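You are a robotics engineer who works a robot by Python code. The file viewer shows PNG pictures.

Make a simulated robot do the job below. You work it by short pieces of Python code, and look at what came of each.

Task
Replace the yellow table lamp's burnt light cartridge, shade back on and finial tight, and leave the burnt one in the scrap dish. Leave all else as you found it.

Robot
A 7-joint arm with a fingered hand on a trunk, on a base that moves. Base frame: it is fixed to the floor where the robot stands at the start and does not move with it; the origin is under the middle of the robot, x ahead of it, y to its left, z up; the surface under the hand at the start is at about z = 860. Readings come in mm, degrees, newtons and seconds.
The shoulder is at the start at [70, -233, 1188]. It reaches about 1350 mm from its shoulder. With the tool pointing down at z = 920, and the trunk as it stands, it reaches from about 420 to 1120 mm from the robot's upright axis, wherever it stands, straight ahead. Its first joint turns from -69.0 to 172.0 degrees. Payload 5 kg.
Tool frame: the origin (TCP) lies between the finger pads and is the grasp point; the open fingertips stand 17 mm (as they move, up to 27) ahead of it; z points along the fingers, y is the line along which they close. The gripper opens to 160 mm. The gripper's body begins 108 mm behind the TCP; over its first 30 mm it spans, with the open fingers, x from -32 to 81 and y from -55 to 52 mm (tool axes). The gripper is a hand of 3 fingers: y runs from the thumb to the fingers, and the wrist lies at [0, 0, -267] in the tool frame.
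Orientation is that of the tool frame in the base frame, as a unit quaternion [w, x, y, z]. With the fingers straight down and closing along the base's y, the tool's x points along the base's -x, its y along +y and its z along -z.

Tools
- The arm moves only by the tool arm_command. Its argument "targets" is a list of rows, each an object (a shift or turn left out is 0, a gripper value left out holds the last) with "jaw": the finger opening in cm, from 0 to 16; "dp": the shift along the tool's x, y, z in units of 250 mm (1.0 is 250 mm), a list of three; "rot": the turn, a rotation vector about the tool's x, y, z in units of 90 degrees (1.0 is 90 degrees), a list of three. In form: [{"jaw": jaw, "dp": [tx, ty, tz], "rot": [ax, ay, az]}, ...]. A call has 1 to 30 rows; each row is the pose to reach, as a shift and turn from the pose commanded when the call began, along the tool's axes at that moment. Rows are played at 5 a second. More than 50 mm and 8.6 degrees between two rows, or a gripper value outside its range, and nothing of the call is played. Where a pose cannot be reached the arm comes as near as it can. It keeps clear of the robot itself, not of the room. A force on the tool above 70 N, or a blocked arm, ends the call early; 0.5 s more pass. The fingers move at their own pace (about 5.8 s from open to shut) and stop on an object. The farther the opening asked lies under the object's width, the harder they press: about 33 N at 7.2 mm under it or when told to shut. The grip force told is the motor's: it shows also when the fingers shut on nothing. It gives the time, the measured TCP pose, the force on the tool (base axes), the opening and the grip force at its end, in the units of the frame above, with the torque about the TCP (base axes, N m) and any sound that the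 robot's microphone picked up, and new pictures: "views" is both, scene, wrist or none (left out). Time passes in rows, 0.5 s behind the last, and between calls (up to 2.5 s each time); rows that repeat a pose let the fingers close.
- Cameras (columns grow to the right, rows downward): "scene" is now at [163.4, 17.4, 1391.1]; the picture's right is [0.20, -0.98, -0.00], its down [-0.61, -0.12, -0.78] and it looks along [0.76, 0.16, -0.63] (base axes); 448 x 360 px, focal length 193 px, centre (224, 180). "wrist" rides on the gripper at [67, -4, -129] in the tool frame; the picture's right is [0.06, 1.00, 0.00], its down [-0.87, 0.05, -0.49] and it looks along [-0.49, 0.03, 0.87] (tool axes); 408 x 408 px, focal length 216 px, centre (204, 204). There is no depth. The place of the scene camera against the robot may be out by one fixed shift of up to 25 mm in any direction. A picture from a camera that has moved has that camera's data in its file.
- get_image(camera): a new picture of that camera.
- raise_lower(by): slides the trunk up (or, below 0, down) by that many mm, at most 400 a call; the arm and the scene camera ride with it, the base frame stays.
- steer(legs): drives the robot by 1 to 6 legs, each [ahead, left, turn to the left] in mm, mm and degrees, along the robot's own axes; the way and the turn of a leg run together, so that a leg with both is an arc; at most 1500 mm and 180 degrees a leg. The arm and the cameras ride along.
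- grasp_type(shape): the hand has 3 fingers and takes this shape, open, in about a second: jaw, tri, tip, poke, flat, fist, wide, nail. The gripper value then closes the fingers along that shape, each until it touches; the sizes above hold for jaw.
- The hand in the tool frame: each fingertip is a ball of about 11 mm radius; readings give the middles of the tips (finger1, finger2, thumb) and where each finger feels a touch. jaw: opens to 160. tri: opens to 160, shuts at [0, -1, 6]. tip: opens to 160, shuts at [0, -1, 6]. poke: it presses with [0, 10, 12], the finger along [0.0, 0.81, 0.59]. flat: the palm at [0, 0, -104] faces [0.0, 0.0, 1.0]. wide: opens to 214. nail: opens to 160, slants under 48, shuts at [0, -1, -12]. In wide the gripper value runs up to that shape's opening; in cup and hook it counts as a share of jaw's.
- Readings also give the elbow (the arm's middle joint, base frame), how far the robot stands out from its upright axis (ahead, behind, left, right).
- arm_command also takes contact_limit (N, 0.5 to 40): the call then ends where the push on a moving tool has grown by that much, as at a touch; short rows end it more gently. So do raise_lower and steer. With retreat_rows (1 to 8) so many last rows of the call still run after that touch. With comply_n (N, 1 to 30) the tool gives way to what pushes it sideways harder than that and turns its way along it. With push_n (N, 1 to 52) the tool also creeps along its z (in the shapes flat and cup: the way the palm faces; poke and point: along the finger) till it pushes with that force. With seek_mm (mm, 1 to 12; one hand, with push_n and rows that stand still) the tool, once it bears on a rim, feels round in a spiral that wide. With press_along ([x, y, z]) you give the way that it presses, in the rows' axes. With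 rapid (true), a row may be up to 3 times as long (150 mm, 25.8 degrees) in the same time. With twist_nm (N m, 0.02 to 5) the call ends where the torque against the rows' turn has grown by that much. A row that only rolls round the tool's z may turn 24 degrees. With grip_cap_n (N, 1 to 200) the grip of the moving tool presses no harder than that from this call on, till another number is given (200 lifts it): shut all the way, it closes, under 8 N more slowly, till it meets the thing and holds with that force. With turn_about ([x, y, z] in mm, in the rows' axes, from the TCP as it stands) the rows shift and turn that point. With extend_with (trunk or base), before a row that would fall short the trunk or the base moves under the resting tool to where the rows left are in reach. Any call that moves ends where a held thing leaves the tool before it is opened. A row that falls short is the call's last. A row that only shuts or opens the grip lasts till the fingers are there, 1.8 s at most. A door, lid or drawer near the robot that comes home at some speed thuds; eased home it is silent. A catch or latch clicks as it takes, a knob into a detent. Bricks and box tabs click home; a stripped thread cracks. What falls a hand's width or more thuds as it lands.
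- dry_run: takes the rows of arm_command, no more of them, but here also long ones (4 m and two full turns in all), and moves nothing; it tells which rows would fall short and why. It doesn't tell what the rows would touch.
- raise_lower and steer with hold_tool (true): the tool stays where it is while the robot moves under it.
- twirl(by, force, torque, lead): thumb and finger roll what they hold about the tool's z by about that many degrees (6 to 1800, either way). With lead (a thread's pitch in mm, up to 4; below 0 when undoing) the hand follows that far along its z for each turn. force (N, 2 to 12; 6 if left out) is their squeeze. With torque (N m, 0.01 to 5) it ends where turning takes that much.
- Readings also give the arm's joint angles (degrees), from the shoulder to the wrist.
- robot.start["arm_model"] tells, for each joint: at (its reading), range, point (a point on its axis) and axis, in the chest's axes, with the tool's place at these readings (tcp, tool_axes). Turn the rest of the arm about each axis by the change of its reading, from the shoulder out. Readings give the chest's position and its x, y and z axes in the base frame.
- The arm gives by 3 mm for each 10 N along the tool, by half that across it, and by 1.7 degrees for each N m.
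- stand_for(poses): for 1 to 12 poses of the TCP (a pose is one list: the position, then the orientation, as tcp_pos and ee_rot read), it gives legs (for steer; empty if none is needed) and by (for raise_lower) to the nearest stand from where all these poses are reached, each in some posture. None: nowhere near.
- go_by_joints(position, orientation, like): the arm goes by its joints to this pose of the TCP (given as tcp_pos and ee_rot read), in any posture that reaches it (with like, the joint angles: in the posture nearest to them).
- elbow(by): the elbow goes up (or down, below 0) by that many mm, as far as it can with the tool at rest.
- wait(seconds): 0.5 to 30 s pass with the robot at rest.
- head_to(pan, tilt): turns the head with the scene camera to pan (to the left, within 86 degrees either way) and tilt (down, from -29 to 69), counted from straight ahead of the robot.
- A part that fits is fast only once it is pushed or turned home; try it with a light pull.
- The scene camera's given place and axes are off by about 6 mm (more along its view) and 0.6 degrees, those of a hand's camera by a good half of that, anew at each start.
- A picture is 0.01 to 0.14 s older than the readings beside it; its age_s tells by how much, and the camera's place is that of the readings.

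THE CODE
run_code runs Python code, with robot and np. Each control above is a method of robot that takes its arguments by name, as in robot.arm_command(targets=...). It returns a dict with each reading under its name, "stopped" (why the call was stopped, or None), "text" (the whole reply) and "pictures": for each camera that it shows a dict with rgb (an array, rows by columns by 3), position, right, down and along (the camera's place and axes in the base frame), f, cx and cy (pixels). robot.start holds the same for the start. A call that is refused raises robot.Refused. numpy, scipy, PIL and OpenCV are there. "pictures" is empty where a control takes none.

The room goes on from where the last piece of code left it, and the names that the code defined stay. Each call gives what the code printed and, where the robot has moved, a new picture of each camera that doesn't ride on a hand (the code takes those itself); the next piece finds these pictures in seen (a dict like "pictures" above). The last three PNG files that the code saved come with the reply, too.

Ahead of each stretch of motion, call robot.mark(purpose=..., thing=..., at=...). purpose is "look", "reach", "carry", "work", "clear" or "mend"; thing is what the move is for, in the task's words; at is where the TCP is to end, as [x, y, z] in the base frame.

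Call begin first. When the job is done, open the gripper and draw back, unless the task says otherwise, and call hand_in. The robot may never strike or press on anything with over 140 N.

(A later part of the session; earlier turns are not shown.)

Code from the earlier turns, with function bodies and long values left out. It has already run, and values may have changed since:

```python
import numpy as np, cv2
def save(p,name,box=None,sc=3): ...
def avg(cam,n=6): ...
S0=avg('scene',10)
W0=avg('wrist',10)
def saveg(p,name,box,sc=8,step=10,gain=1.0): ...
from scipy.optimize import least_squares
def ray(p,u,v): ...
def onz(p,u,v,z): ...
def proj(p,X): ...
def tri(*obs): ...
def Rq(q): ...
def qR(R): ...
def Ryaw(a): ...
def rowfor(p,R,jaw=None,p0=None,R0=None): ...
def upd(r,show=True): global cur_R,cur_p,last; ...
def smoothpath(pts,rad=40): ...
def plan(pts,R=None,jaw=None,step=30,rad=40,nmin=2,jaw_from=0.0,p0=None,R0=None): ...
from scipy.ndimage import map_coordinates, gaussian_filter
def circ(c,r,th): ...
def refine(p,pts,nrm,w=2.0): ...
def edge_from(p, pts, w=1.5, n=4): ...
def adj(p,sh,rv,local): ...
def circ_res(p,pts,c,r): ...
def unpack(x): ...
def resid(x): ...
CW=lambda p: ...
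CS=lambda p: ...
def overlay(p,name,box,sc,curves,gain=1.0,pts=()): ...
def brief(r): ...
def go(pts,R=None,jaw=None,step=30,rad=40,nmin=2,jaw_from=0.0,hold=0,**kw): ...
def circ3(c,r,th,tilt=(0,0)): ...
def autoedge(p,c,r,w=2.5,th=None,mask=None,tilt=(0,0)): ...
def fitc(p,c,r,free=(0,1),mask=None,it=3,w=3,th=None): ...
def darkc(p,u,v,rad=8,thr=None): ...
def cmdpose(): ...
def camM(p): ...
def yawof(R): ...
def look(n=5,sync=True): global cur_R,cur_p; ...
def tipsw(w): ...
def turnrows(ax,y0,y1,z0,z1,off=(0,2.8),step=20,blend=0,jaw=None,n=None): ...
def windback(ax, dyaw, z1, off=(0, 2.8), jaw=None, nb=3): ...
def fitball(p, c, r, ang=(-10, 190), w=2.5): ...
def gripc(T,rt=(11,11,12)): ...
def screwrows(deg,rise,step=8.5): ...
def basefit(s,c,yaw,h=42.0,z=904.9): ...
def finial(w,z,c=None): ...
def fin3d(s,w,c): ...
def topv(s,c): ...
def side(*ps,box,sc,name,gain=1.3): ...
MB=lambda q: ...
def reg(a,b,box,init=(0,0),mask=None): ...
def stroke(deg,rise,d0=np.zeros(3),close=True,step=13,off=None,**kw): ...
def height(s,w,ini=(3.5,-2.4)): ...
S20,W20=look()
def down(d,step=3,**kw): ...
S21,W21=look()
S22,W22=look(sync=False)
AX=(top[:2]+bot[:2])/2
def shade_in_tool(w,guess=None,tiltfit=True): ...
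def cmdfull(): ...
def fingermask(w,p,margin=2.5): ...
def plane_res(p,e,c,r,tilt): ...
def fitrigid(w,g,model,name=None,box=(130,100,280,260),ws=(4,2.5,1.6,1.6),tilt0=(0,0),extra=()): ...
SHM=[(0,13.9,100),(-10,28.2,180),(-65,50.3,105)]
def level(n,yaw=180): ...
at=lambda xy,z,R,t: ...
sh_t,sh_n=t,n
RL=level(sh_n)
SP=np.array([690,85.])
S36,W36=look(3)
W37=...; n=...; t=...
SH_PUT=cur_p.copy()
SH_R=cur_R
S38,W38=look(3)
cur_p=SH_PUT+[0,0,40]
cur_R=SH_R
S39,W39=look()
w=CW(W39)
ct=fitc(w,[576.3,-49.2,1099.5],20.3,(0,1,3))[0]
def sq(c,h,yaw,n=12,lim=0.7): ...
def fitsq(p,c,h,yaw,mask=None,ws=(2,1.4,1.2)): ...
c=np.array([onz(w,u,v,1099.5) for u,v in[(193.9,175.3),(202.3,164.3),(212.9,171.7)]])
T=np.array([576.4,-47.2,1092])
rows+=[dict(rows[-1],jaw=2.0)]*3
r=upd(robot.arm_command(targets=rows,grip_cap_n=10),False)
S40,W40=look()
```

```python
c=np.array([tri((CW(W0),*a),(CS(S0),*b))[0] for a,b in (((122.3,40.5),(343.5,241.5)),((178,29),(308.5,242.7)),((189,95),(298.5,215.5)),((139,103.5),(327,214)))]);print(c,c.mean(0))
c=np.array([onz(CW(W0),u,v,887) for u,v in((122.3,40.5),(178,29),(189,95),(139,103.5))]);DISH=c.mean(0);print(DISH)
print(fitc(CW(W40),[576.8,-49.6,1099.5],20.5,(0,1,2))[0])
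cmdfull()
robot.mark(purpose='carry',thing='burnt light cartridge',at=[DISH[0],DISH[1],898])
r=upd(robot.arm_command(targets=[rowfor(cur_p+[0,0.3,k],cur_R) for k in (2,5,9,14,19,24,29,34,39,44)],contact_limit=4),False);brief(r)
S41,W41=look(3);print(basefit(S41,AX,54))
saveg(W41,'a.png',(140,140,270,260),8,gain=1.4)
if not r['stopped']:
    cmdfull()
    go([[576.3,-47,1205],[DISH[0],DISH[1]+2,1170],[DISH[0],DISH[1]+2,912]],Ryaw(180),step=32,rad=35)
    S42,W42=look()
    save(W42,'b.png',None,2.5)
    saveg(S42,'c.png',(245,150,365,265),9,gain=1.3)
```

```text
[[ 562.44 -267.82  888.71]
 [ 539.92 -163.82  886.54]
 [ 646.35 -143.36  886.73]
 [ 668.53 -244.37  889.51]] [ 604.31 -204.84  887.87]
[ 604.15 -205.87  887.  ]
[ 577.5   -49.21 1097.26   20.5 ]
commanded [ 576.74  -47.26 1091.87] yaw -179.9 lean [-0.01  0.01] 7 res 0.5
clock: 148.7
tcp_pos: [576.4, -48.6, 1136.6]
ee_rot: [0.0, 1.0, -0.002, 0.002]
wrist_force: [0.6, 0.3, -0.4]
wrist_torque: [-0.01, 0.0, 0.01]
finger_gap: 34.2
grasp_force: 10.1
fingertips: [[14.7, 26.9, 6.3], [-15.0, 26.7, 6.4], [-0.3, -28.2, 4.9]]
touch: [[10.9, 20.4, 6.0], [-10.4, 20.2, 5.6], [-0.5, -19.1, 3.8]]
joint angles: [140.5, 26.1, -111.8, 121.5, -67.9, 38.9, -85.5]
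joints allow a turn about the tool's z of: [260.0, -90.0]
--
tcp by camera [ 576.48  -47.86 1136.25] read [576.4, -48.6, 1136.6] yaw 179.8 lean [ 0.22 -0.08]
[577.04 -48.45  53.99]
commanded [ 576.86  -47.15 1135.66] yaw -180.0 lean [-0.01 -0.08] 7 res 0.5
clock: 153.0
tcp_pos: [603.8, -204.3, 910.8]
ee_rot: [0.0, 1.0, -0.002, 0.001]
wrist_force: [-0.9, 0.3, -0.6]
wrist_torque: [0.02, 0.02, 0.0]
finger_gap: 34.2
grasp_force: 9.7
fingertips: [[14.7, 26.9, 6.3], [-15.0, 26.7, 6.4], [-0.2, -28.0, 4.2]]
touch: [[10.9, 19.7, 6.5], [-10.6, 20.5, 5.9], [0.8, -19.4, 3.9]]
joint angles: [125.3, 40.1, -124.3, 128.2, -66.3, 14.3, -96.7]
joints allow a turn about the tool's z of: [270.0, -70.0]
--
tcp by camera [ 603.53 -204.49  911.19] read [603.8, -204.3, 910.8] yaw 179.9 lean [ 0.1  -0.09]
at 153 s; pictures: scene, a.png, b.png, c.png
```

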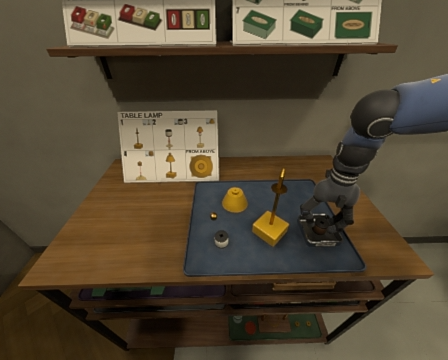

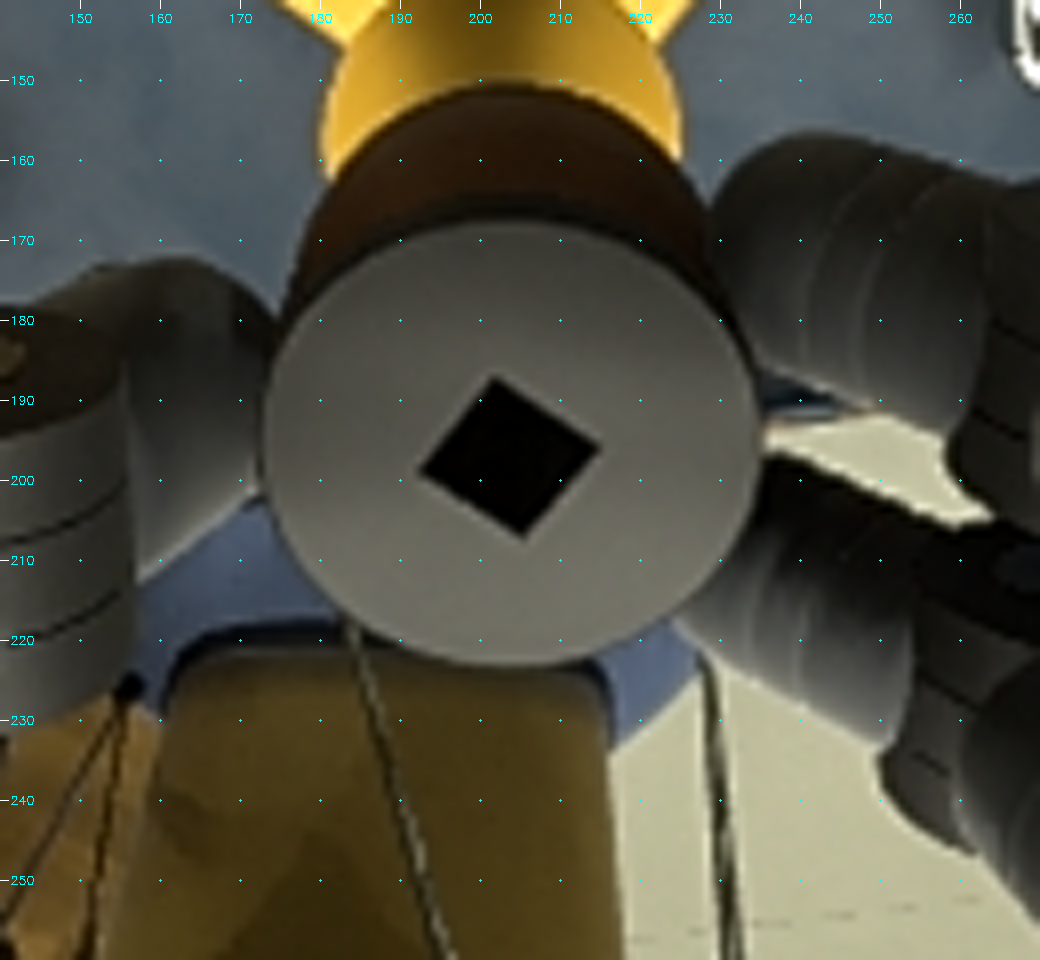

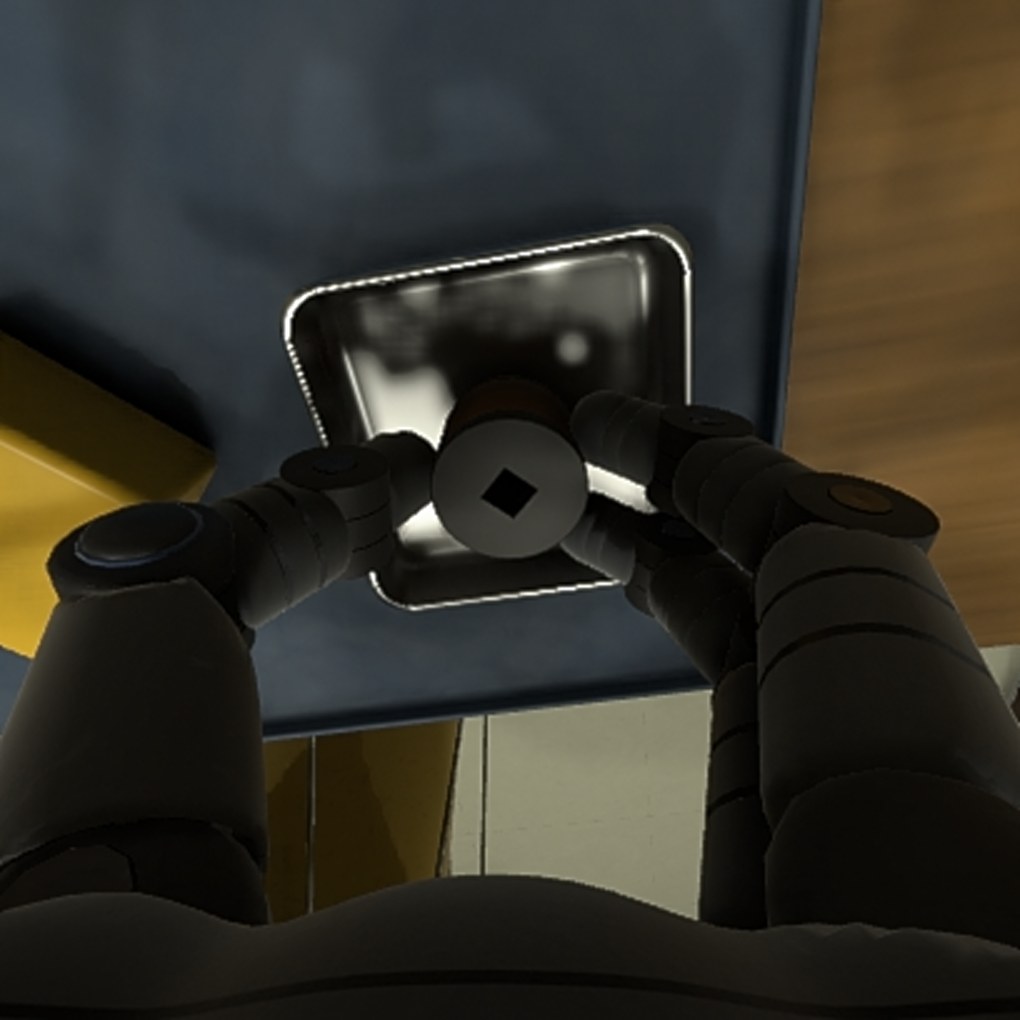

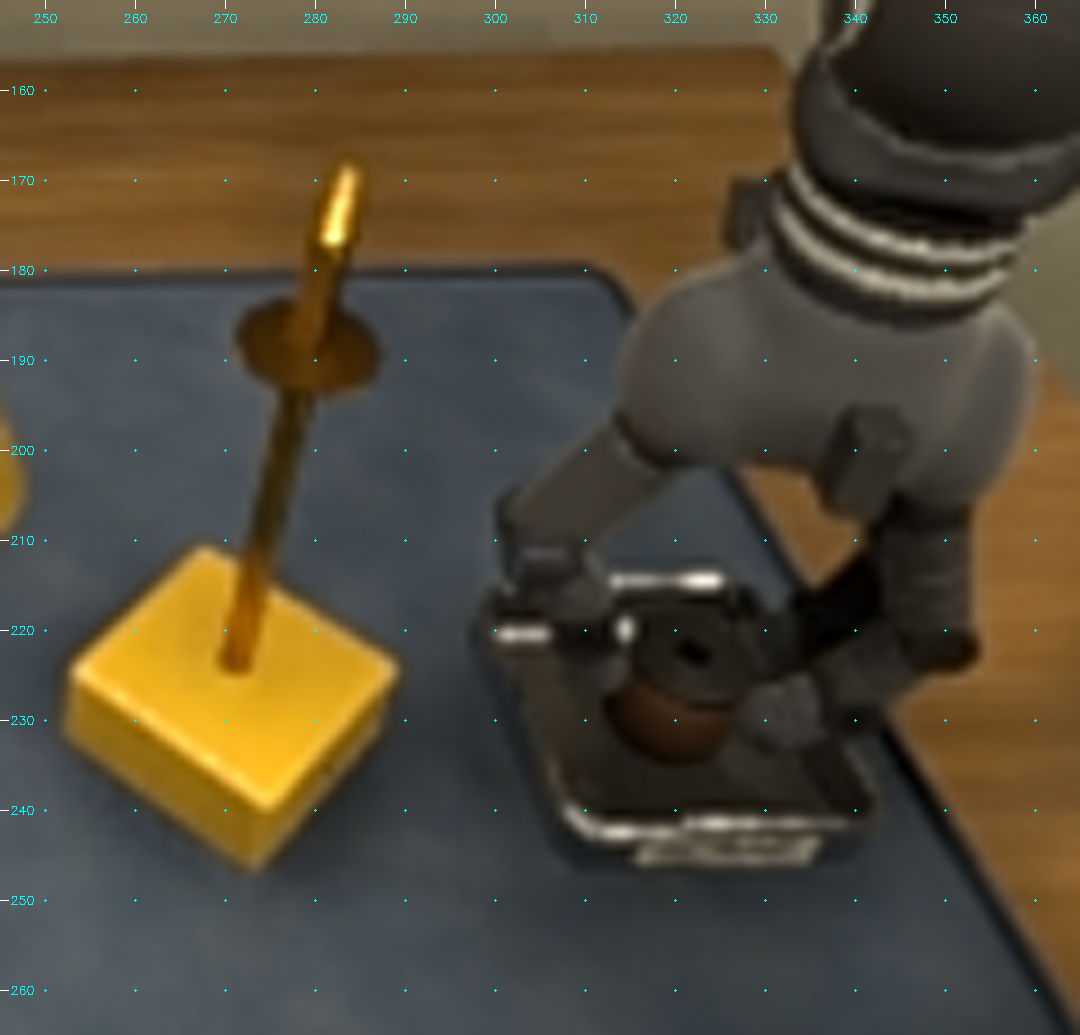

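```python
p=CW(W41);c=fitc(p,W41['tcp']+W41['R'].apply([0,2,-6]),20.5,(0,1,2))[0];bq=fitsq(p,c[:3],5.3,56);print(c,bq,'in tool',W41['R'].inv().apply(c[:3]-W41['tcp']))
cmdfull();r=down(20,2.5,contact_limit=2.5)
assert r['stopped'] and r['tcp_pos'][2]<904
cmdfull()
robot.mark(purpose='clear',thing='burnt light cartridge',at=[604,-204,940])
r=upd(robot.arm_command(targets=[{'jaw':4.8}]+[rowfor(cur_p+[0,0,k],cur_R) for k in (8,24,44)]),False);brief(r)
W43=avg('wrist',2);save(W43,'c.png',None,2)
cmdfull()
robot.mark(purpose='reach',thing='new light cartridge',at=[508,102.7,896])
go([[600,-200,1190],[508.1,102.7,1190],[508.1,102.7,935]],Ryaw(156),jaw=5.6,step=42,rad=85)
S44,W44=look()
p=CW(W44);c=fitc(p,[507.2,100.7,902.7],20.5,(0,1,2))[0];print(c,fitsq(p,c[:3],5.3,32));c2=fitc(p,[507.2,100.7,902.7],20.5,(0,1,3))[0];print(c2)
saveg(W44,'a.png',(140,110,270,240),8,gain=1.4)
```

```text
[ 577.35  -49.65 1141.37   20.5 ] [577.25 -49.55   5.39  56.45] in tool [ 0.9   1.79 -5.11]
commanded [ 604.1  -203.54  911.82] yaw 179.9 lean [0.09 0.01] 7 res 0.5
clock: 154.7
tcp_pos: [602.5, -204.4, 900.2]
ee_rot: [0.0, 1.0, -0.002, 0.002]
wrist_force: [-1.1, 0.2, -1.2]
wrist_torque: [-0.01, 0.02, 0.0]
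finger_gap: 34.3
grasp_force: 10.3
fingertips: [[14.7, 26.9, 6.3], [-15.0, 26.7, 6.4], [-0.2, -28.0, 4.2]]
touch: [[10.5, 19.2, 5.6], [-11.6, 19.6, 6.6], [1.0, -19.8, 4.1]]
joint angles: [124.2, 40.0, -124.4, 128.2, -66.1, 13.2, -96.6]
joints allow a turn about the tool's z of: [270.0, -70.0]
stopped in row 6: the force on the tool changed by as much as was asked; the commanded pose now lies on the row's line, as far along as the tool got
--
commanded [ 604.1  -203.55  901.55] yaw 179.9 lean [0.09 0.09] 7 res 0.4
clock: 156.8
tcp_pos: [603.8, -203.0, 944.1]
ee_rot: [0.0, 1.0, -0.002, 0.002]
wrist_force: [1.2, 0.5, 0.1]
wrist_torque: [-0.04, -0.04, -0.01]
finger_gap: 47.9
grasp_force: 0.1
fingertips: [[15.0, 35.1, 7.3], [-14.7, 34.3, 7.2], [-0.1, -35.9, 5.1]]
joint angles: [127.4, 40.6, -122.2, 128.1, -68.4, 17.6, -96.9]
joints allow a turn about the tool's z of: [270.0, -70.0]
--
commanded [ 603.87 -203.25  945.45] yaw 179.9 lean [0.09 0.09] 7 res 0.4
clock: 161.9
tcp_pos: [508.2, 103.2, 935.1]
ee_rot: [0.002, 0.978, -0.208, -0.001]
wrist_force: [-0.6, 0.0, 0.5]
wrist_torque: [-0.01, -0.02, -0.01]
finger_gap: 55.4
grasp_force: 0.1
fingertips: [[15.6, 38.2, 7.3], [-14.7, 38.3, 6.8], [-0.5, -40.4, 4.3]]
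joint angles: [123.9, 8.3, -110.2, 125.7, -58.8, 19.1, -39.3]
joints allow a turn about the tool's z of: [210.0, -130.0]
--
tcp by camera [508.82 103.11 935.68] read [508.2, 103.2, 935.1] yaw 156.0 lean [-0.24 -0.21]
[510.3   98.78 906.09  20.5 ] [509.24  99.26   5.21  32.33]
[509.    99.22 902.7   20.93]
at 162 s; pictures: scene, c.png, a.png
```

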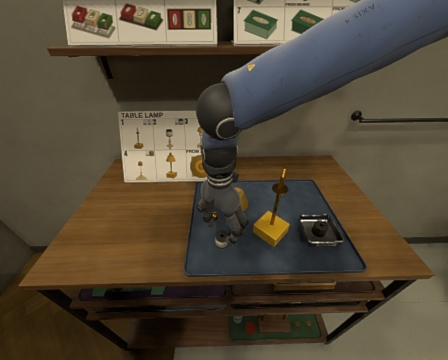

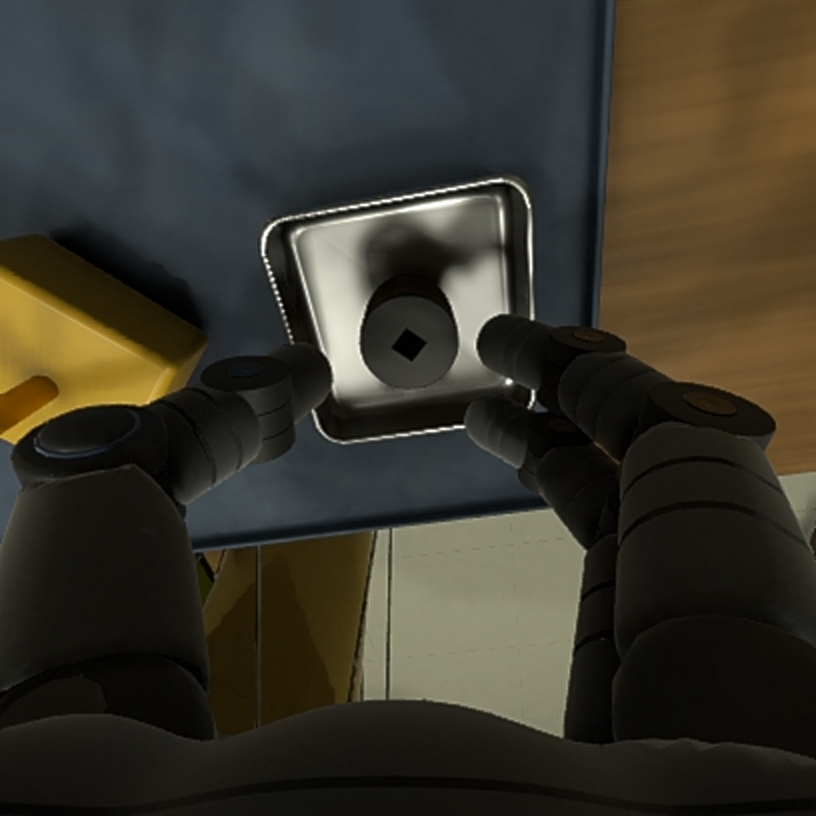

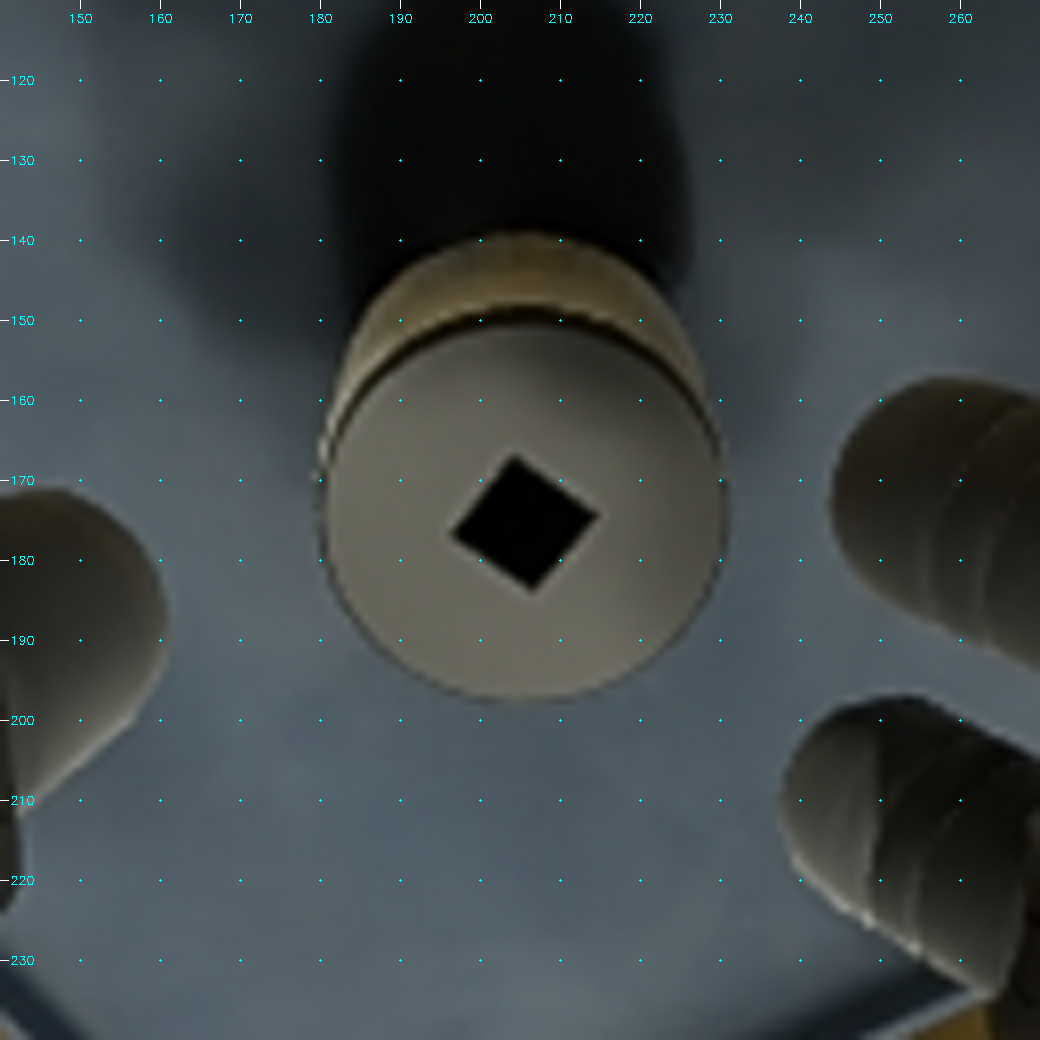

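```python
cmdfull()
T=np.array([508.5,102.1,896.5])
rows=plan([T],Ryaw(156),jaw=5.0,step=18)
rows+=[dict(rows[-1],jaw=2.0)]*3
r=upd(robot.arm_command(targets=rows,grip_cap_n=12),False);brief(r)
S45,W45=look();print(gripc(last['fingertips']))
def cart_in_tool(W,zt=-6.2):
    p=CW(W);c=W['tcp']+W['R'].apply([0,2,zt]);q=fitsq(p,c,5.3,56.4+yawof(W['R'])-180,ws=(3.5,2,1.4,1.2));t=W['R'].inv().apply(np.r_[q[:2],c[2]]-W['tcp'])
    print('cart',q,'in tool',t,'square rel %.1f'%((q[3]-yawof(W['R']))%90));return t,(q[3]-yawof(W['R']))%90
cart_in_tool(W41);ct_t,ct_a=cart_in_tool(W45)
assert 30<last['finger_gap']<40
cmdfull()
robot.mark(purpose='carry',thing='new light cartridge',at=[576.5,-47.2,1092])
go([[510,100,1190],[576.5,-47.2,1195],[576.5,-47.2,1168]],Ryaw(180),step=32,rad=70)
S46,W46=look();ct_t,ct_a=cart_in_tool(W46)
side(W41,W45,W46,box=(160,120,250,235),sc=5,name='a.png',gain=1.4)
saveg(S46,'b.png',(250,130,320,205),13,gain=1.3)
```

```text
commanded [507.69 102.69 935.  ] yaw 156.1 lean [0.04 0.05] 7 res 0.3
clock: 164.2
tcp_pos: [508.1, 101.9, 896.4]
ee_rot: [0.002, 0.978, -0.208, -0.001]
wrist_force: [-0.2, 0.4, -0.2]
mean force: [-0.02, 0.29, 0.02]
wrist_torque: [0.02, -0.01, 0.0]
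finger_gap: 33.8
grasp_force: 11.6
fingertips: [[15.7, 27.2, 6.0], [-14.8, 29.2, 6.4], [-0.3, -26.7, 4.5]]
touch: [[10.3, 19.3, 5.8], [-11.3, 22.2, 5.9], [-0.4, -18.1, 5.1]]
joint angles: [121.3, 7.2, -112.6, 125.7, -57.8, 15.3, -39.5]
joints allow a turn about the tool's z of: [210.0, -130.0]
--
tcp by camera [509.42 101.26 897.31] read [508.1, 101.9, 896.4] yaw 156.1 lean [-0.14 -0.11]
[-1.17  3.43 18.15]
cart [577.82 -49.52   5.34  56.46] in tool [ 1.37  1.67 -6.2 ] square rel 56.6
cart [507.6   98.71   5.35  31.83] in tool [-0.64  3.08 -6.2 ] square rel 55.7
commanded [508.58 102.2  896.91] yaw 156.0 lean [-0.13  0.03] 7 res 0.4
clock: 168.3
tcp_pos: [577.1, -47.6, 1167.1]
ee_rot: [0.0, 1.0, 0.0, -0.001]
wrist_force: [0.3, -0.5, -1.4]
wrist_torque: [0.0, 0.0, 0.05]
finger_gap: 33.8
grasp_force: 12.2
fingertips: [[15.7, 27.2, 6.0], [-14.5, 27.7, 6.7], [-0.3, -26.7, 4.5]]
touch: [[10.0, 20.9, 5.9], [-11.3, 22.2, 5.7], [-0.2, -18.1, 4.6]]
joint angles: [144.1, 25.5, -113.2, 119.6, -67.3, 42.6, -87.3]
joints allow a turn about the tool's z of: [260.0, -90.0]
--
tcp by camera [ 576.65  -47.91 1166.97] read [577.1, -47.6, 1167.1] yaw 180.0 lean [-0.07  0.07]
cart [580.34 -50.72   5.    54.37] in tool [ 3.69  2.81 -6.21] square rel 54.4
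at 168 s; pictures: scene, a.png, b.png
```

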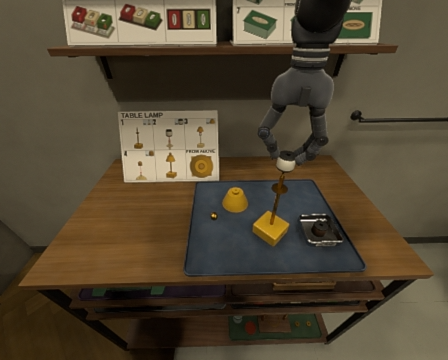

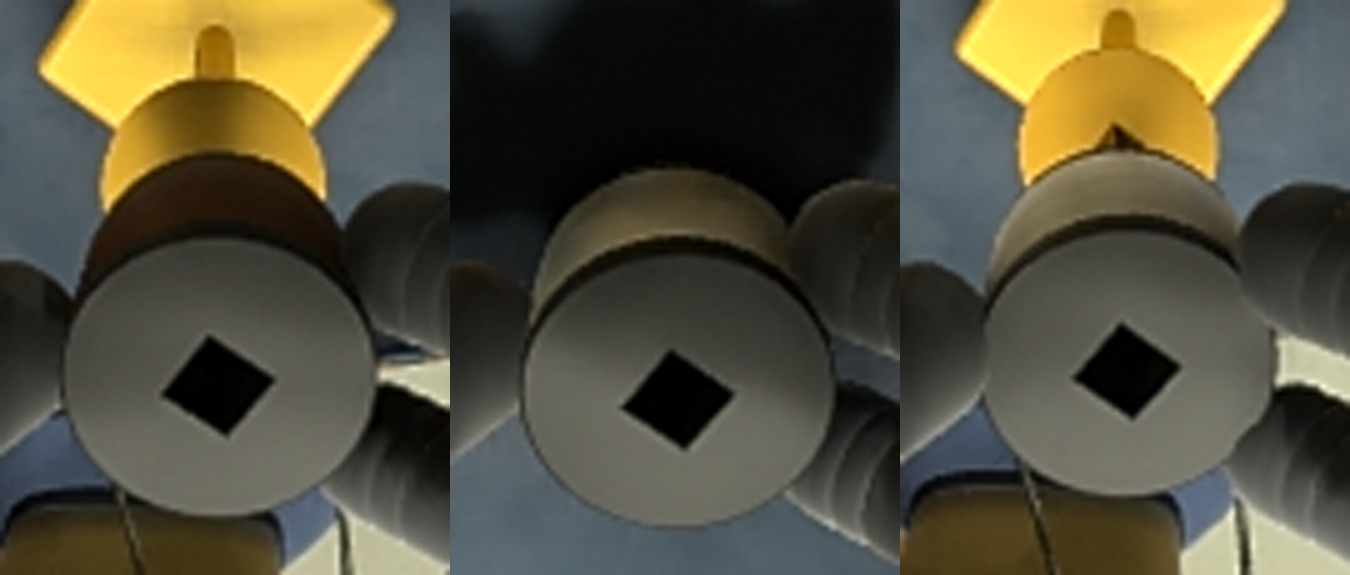

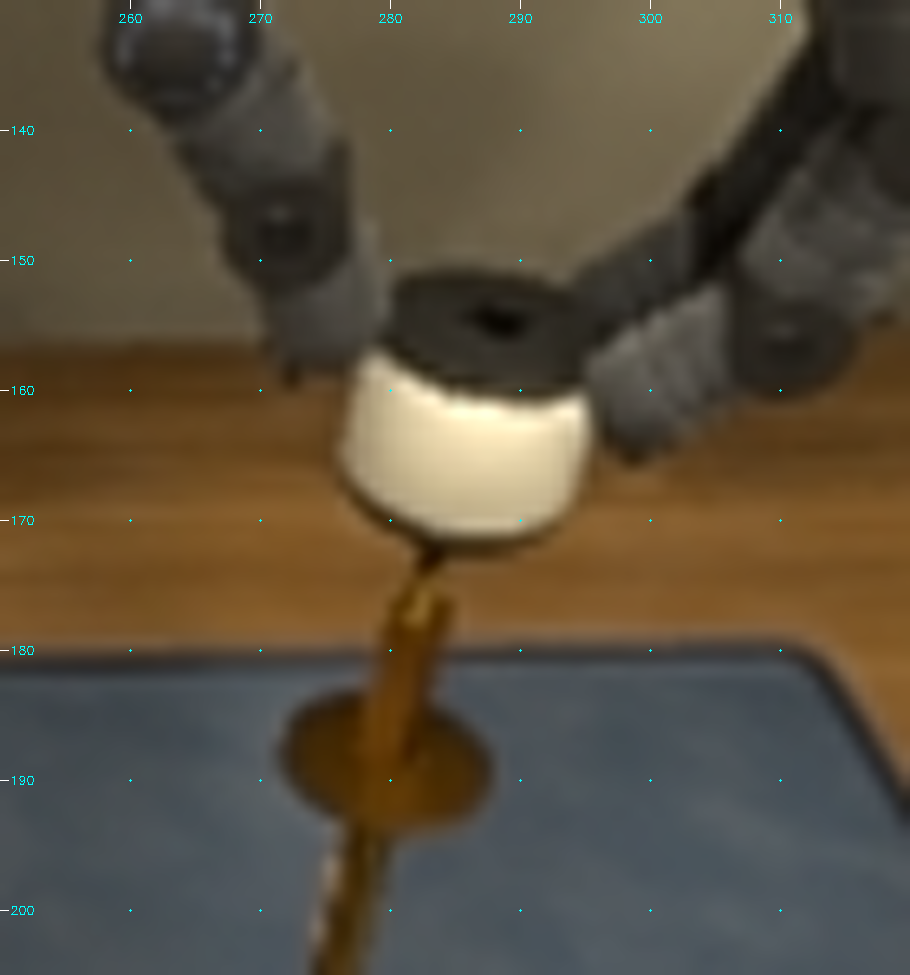

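```python
S47,W47=look()
CM=[(0,20.4,180),(-34.5,20.9,70)]
for W,g in ((W40,[0.8,1.8,-5]),(W41,[0.9,1.8,-5]),(W45,[-0.8,3,-6]),(W46,[-0.3,3,2]),(W47,[-0.3,3,2])): t,n=fitrigid(W,g,CM,'a.png' if W is W47 else ('b.png' if W is W45 else None),box=(160,120,250,235),ws=(2,1.6,1.4,1.4))
for W in (W41,W46,W47):
    p=CW(W);print('collar',fitc(p,[576.5,-49.2,1061],21.5,(0,1,3),lambda q:q[:,1]<(158 if W is W41 else 154))[0])
print(cart_in_tool(W47,t[2]))
s=CS(S47);print('hole',tri((CW(W47),*darkc(W47,205.3,194,12)),(s,*darkc(S47,288.4,154.6,3,thr=32))))
print('collar S',fitc(s,[576.5,-49.2,1060],22,(0,1,3))[0],fitc(CS(S42),[576.5,-49.2,1060],22,(0,1,3))[0])
print(basefit(S47,AX,54))
```

```text
tcp by camera [ 576.65  -47.91 1166.97] read [577.1, -47.6, 1167.1] yaw 180.0 lean [-0.07  0.07]
fit [ 579.12  -49.09 1100.55] lean deg [-2.97 -0.86] in tool [ 2.39  1.57 -8.26] axis in tool deg [-2.89  0.55] med 0.10 [24, 46]
fit [ 577.85  -49.55 1142.37] lean deg [-0.35  0.56] in tool [ 1.4   1.7  -6.11] axis in tool deg [-0.13 -0.48] med 0.12 [29, 45]
fit [507.08  98.73 902.17] lean deg [-0.63 -1.29] in tool [-1.12  3.28 -4.85] axis in tool deg [-0.14  1.59] med 0.14 [31, 44]
fit [ 576.69  -51.   1166.33] lean deg [-1.14 -1.32] in tool [0.04 3.09 0.64] axis in tool deg [-1.21  1.25] med 0.18 [29, 41]
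fit [ 576.69  -50.98 1166.33] lean deg [-1.16 -1.3 ] in tool [0.04 3.07 0.63] axis in tool deg [-1.23  1.23] med 0.18 [29, 41]
collar [ 578.22  -48.99 1061.     21.88]
collar [ 577.43  -49.83 1061.     21.87]
collar [ 577.42  -49.82 1061.     21.88]
cart [576.7  -50.9    5.29  54.78] in tool [0.05 2.99 0.63] square rel 54.8
(array([0.05, 2.99, 0.63]), np.float64(54.811937072202156))
hole (array([ 577.09,  -50.73, 1166.71]), [0.1, 0.1])
collar S [ 575.14  -48.16 1060.     22.03] [ 575.73  -48.21 1060.     21.61]
[576.96 -48.48  55.86]
at 168 s; pictures: b.png, a.png
```

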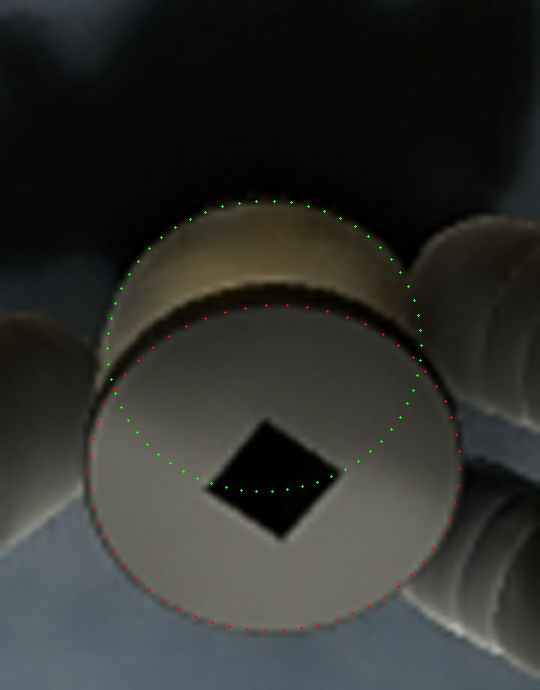

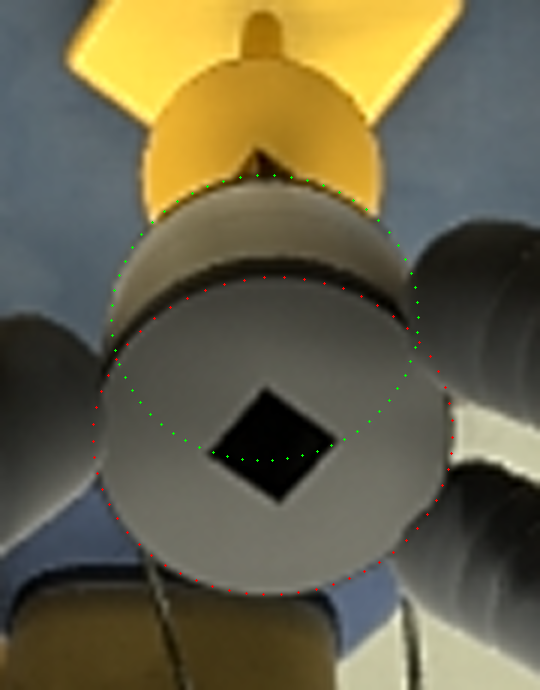

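```python
cmdfull()
R=Ryaw(181.6);base=cur_p+[0.2,0.5,0]
robot.mark(purpose='carry',thing='new light cartridge',at=[576.7,-46.7,1099])
rows=[rowfor(base-[0,0,k],R) for k in [2,6,11,16,21,25,28,31,34,38,43,48,53,58,63,66,69,72]]
r=upd(robot.arm_command(targets=rows,contact_limit=3),False);brief(r)
S48,W48=look();t,n=fitrigid(W48,t,CM,None,ws=(2,1.6,1.4,1.4))
saveg(W48,'a.png',(140,130,270,250),8,gain=1.4)
saveg(S48,'b.png',(240,140,320,255),9,gain=1.3)
```

```text
commanded [ 576.2   -47.03 1168.43] yaw -179.9 lean [-0.   -0.07] 7 res 0.5
clock: 172.5
tcp_pos: [577.1, -45.9, 1099.6]
ee_rot: [-0.002, 1.0, 0.013, 0.0]
wrist_force: [0.9, 0.0, 0.9]
wrist_torque: [-0.03, 0.0, -0.01]
finger_gap: 34.2
grasp_force: 12.0
fingertips: [[15.7, 27.2, 6.0], [-14.5, 27.7, 6.7], [-0.3, -26.7, 4.5]]
touch: [[10.7, 19.3, 6.0], [-10.6, 22.5, 6.4], [0.1, -17.6, 5.2]]
joint angles: [139.3, 25.5, -114.3, 123.3, -64.4, 35.8, -85.1]
joints allow a turn about the tool's z of: [260.0, -90.0]
stopped in row 18: the force on the tool changed by as much as was asked; the commanded pose now lies on the row's line, as far along as the tool got
--
tcp by camera [ 577.95  -46.61 1100.49] read [577.1, -45.9, 1099.6] yaw -178.5 lean [0.01 0.02]
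fit [ 577.49  -49.4  1098.74] lean deg [-1.   -0.35] in tool [-0.53  2.78  1.75] axis in tool deg [-1.01  0.3 ] med 0.11 [28, 45]
at 172 s; pictures: scene, a.png, b.png
```

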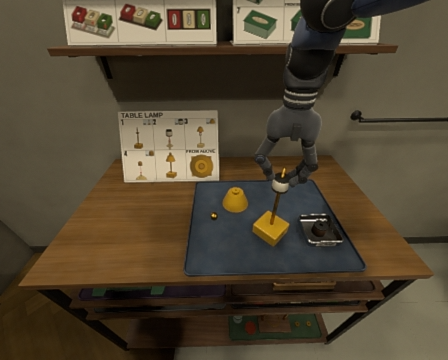

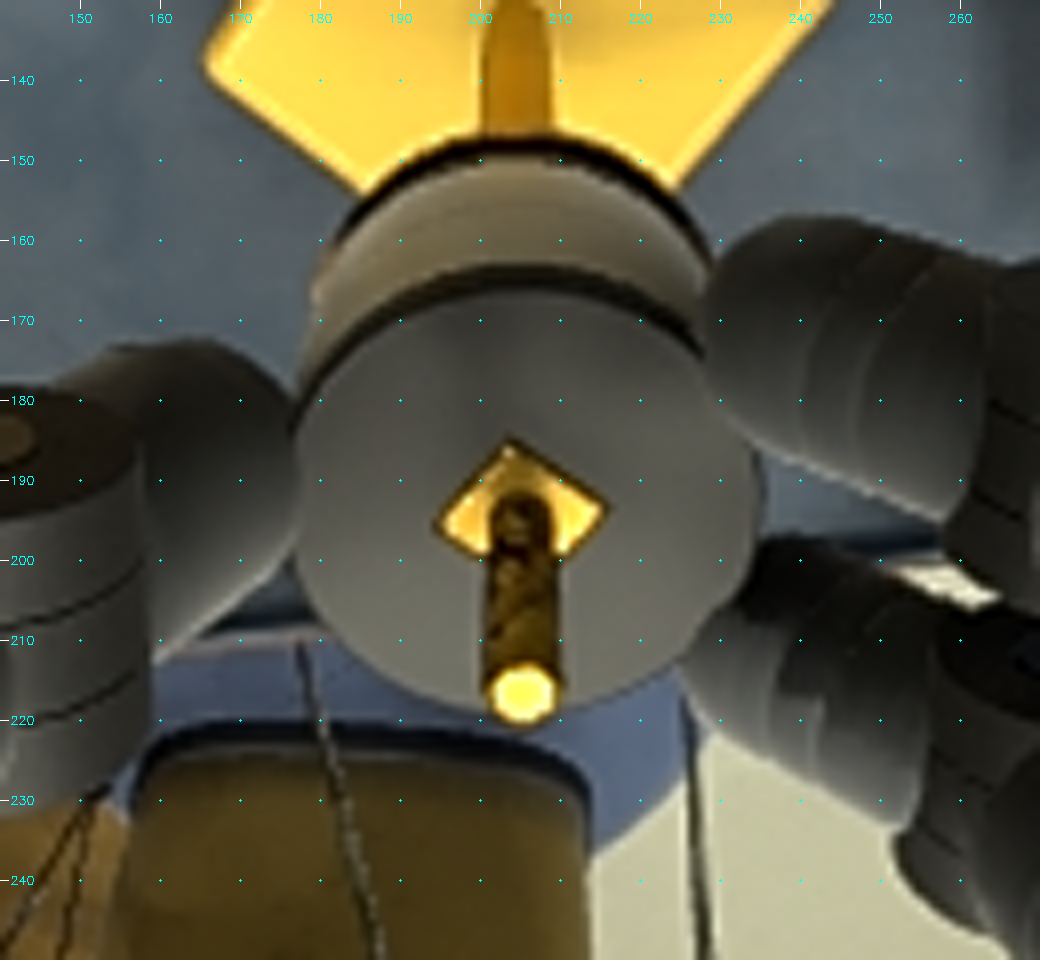

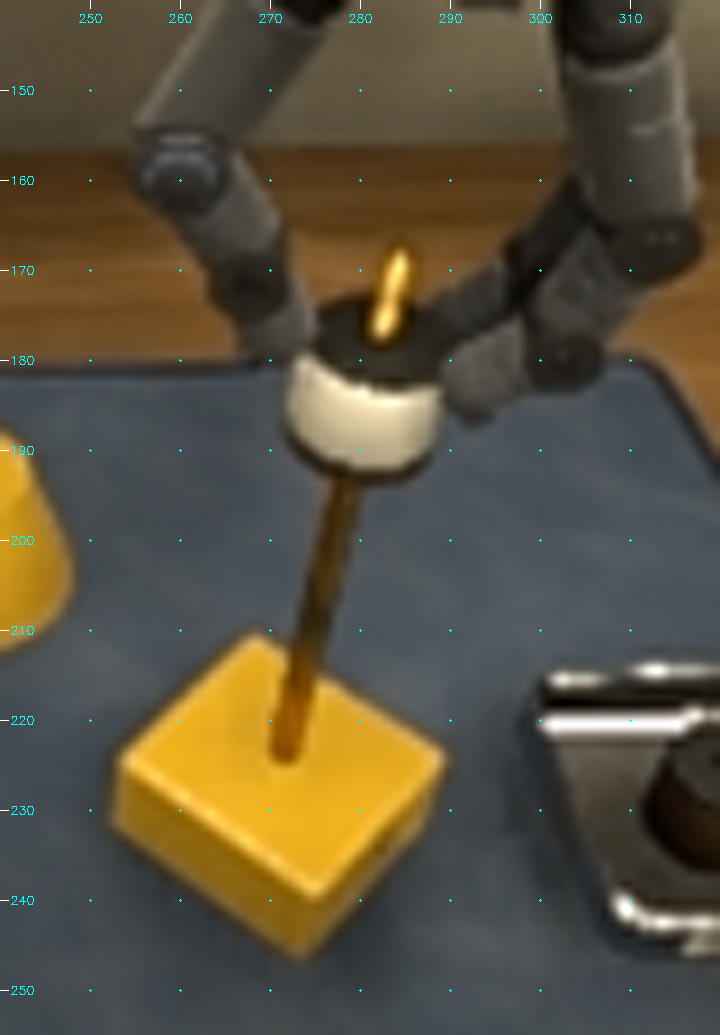

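```python
cmdfull()
robot.mark(purpose='mend',thing='table lamp',at=[575,-47,1099])
rows=screwrows(42,-0.5,4.5)
r=upd(robot.arm_command(targets=rows,turn_about=[-0.6,2.9,0],grip_cap_n=18,twist_nm=0.7),False);brief(r)
S49,W49=look();print(basefit(S49,AX,30))
saveg(W49,'a.png',(130,90,280,250),6,gain=1.4)
saveg(S49,'b.png',(240,140,320,255),9,gain=1.3)
```

```text
commanded [ 576.43  -46.53 1100.72] yaw -178.5 lean [ 0.03 -0.04] 7 res 0.3
clock: 175.9
tcp_pos: [579.2, -48.0, 1100.4]
ee_rot: [-0.001, 0.938, -0.347, -0.001]
wrist_force: [-0.8, -1.2, -1.2]
wrist_torque: [0.01, 0.02, 0.16]
finger_gap: 31.8
grasp_force: 18.2
fingertips: [[15.0, 24.6, 6.2], [-14.5, 27.7, 6.7], [-0.1, -26.7, 5.5]]
touch: [[9.4, 19.6, 6.4], [-11.4, 21.7, 6.2], [-2.4, -17.8, 5.2]]
joint angles: [137.1, 26.3, -111.8, 122.8, -67.3, 35.3, -43.8]
joints allow a turn about the tool's z of: [210.0, -130.0]
--
tcp by camera [ 579.73  -47.24 1100.58] read [579.2, -48.0, 1100.4] yaw 139.3 lean [-0.15  0.06]
[577.13 -47.07  29.8 ]
at 176 s; pictures: scene, a.png, b.png
```

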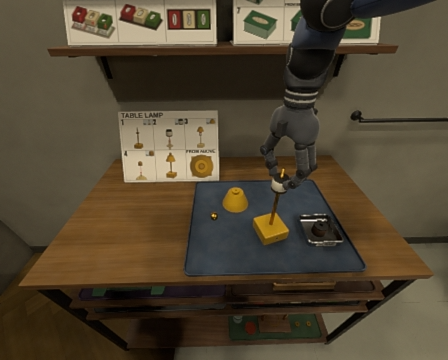

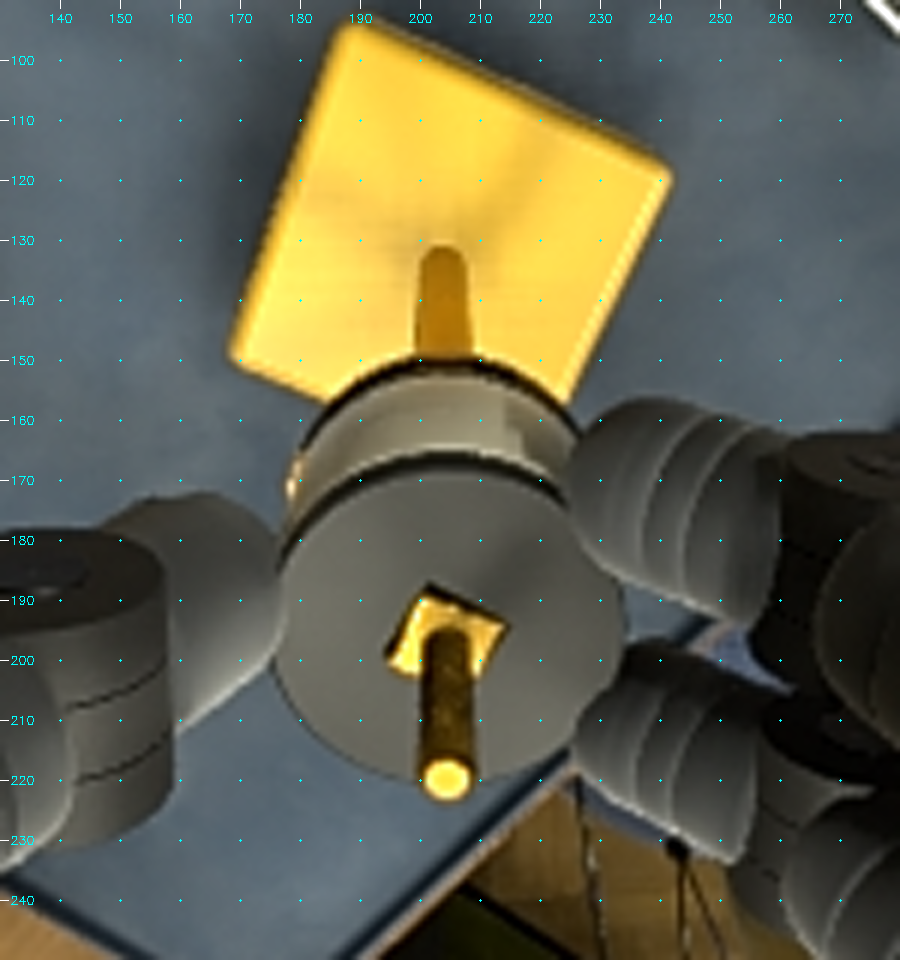

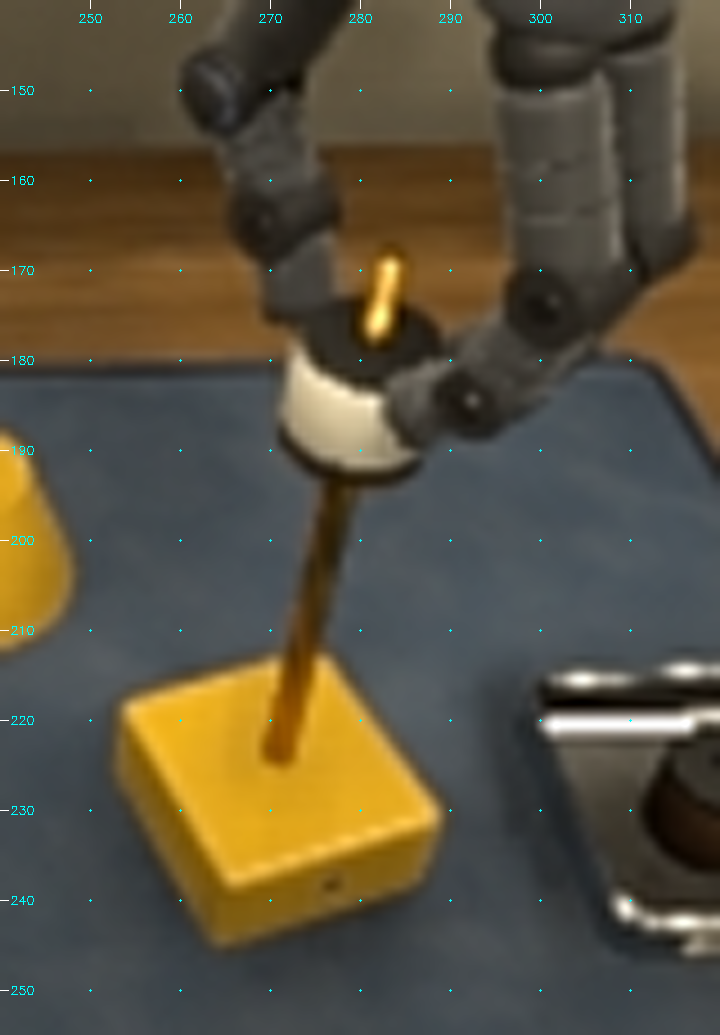

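```python
cmdfull()
rows=[{'rot':[0,0,a/90],'dp':[0,0,0.5/250]} for a in (4,8,12,16,16,12,8,5)]
r=upd(robot.arm_command(targets=rows,turn_about=[-1.5,2.5,0],twist_nm=0.7),False);brief(r)
S50,W50=look(3);print(basefit(S50,AX,15))
cmdfull()
robot.mark(purpose='clear',thing='new light cartridge',at=[579,-47,1150])
r=upd(robot.arm_command(targets=[{'jaw':5.0}]+[rowfor(cur_p+[0,0,k],cur_R) for k in (8,24,44,55)]),False);brief(r)
S51,W51=look();print(basefit(S51,AX,15))
saveg(W50,'c.png',(130,90,280,250),6,gain=1.4)
saveg(W51,'a.png',(160,120,250,205),12,gain=1.4)
saveg(S51,'b.png',(245,150,310,255),10,gain=1.3)
```

```text
commanded [ 578.35  -47.73 1100.08] yaw 139.5 lean [0.01 0.01] 7 res 0.6
clock: 177.9
tcp_pos: [578.8, -48.2, 1099.9]
ee_rot: [0.002, 0.92, -0.391, 0.0]
wrist_force: [-0.1, -0.3, 2.9]
wrist_torque: [-0.01, 0.04, 0.01]
finger_gap: 31.4
grasp_force: 18.0
fingertips: [[14.9, 22.1, 5.6], [-14.9, 28.6, 5.6], [-0.1, -26.7, 5.5]]
touch: [[9.2, 17.6, 6.1], [-12.2, 22.4, 6.0], [-1.3, -18.4, 5.1]]
joint angles: [136.9, 26.3, -111.4, 122.8, -68.0, 35.2, -38.5]
joints allow a turn about the tool's z of: [210.0, -130.0]
--
tcp by camera [ 580.14  -47.33 1100.09] read [578.8, -48.2, 1099.9] yaw 133.9 lean [-0.07 -0.21]
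[575.91 -45.76  22.43]
commanded [ 578.47  -48.19 1099.18] yaw 134.5 lean [ 0.03 -0.02] 7 res 0.3
clock: 180.2
tcp_pos: [578.7, -48.2, 1155.0]
ee_rot: [0.001, 0.922, -0.387, -0.001]
wrist_force: [-0.3, -0.7, 0.8]
wrist_torque: [-0.03, 0.0, 0.0]
finger_gap: 50.1
grasp_force: 0.0
fingertips: [[15.0, 35.4, 6.0], [-14.5, 36.1, 6.5], [0.2, -36.8, 5.2]]
joint angles: [140.8, 26.2, -110.4, 119.9, -70.3, 40.6, -41.9]
joints allow a turn about the tool's z of: [210.0, -130.0]
--
tcp by camera [ 579.62  -47.86 1156.12] read [578.7, -48.2, 1155.0] yaw 134.5 lean [-0.13 -0.12]
[575.51 -46.07  22.94]
at 180 s; pictures: scene, c.png, a.png, b.png
```

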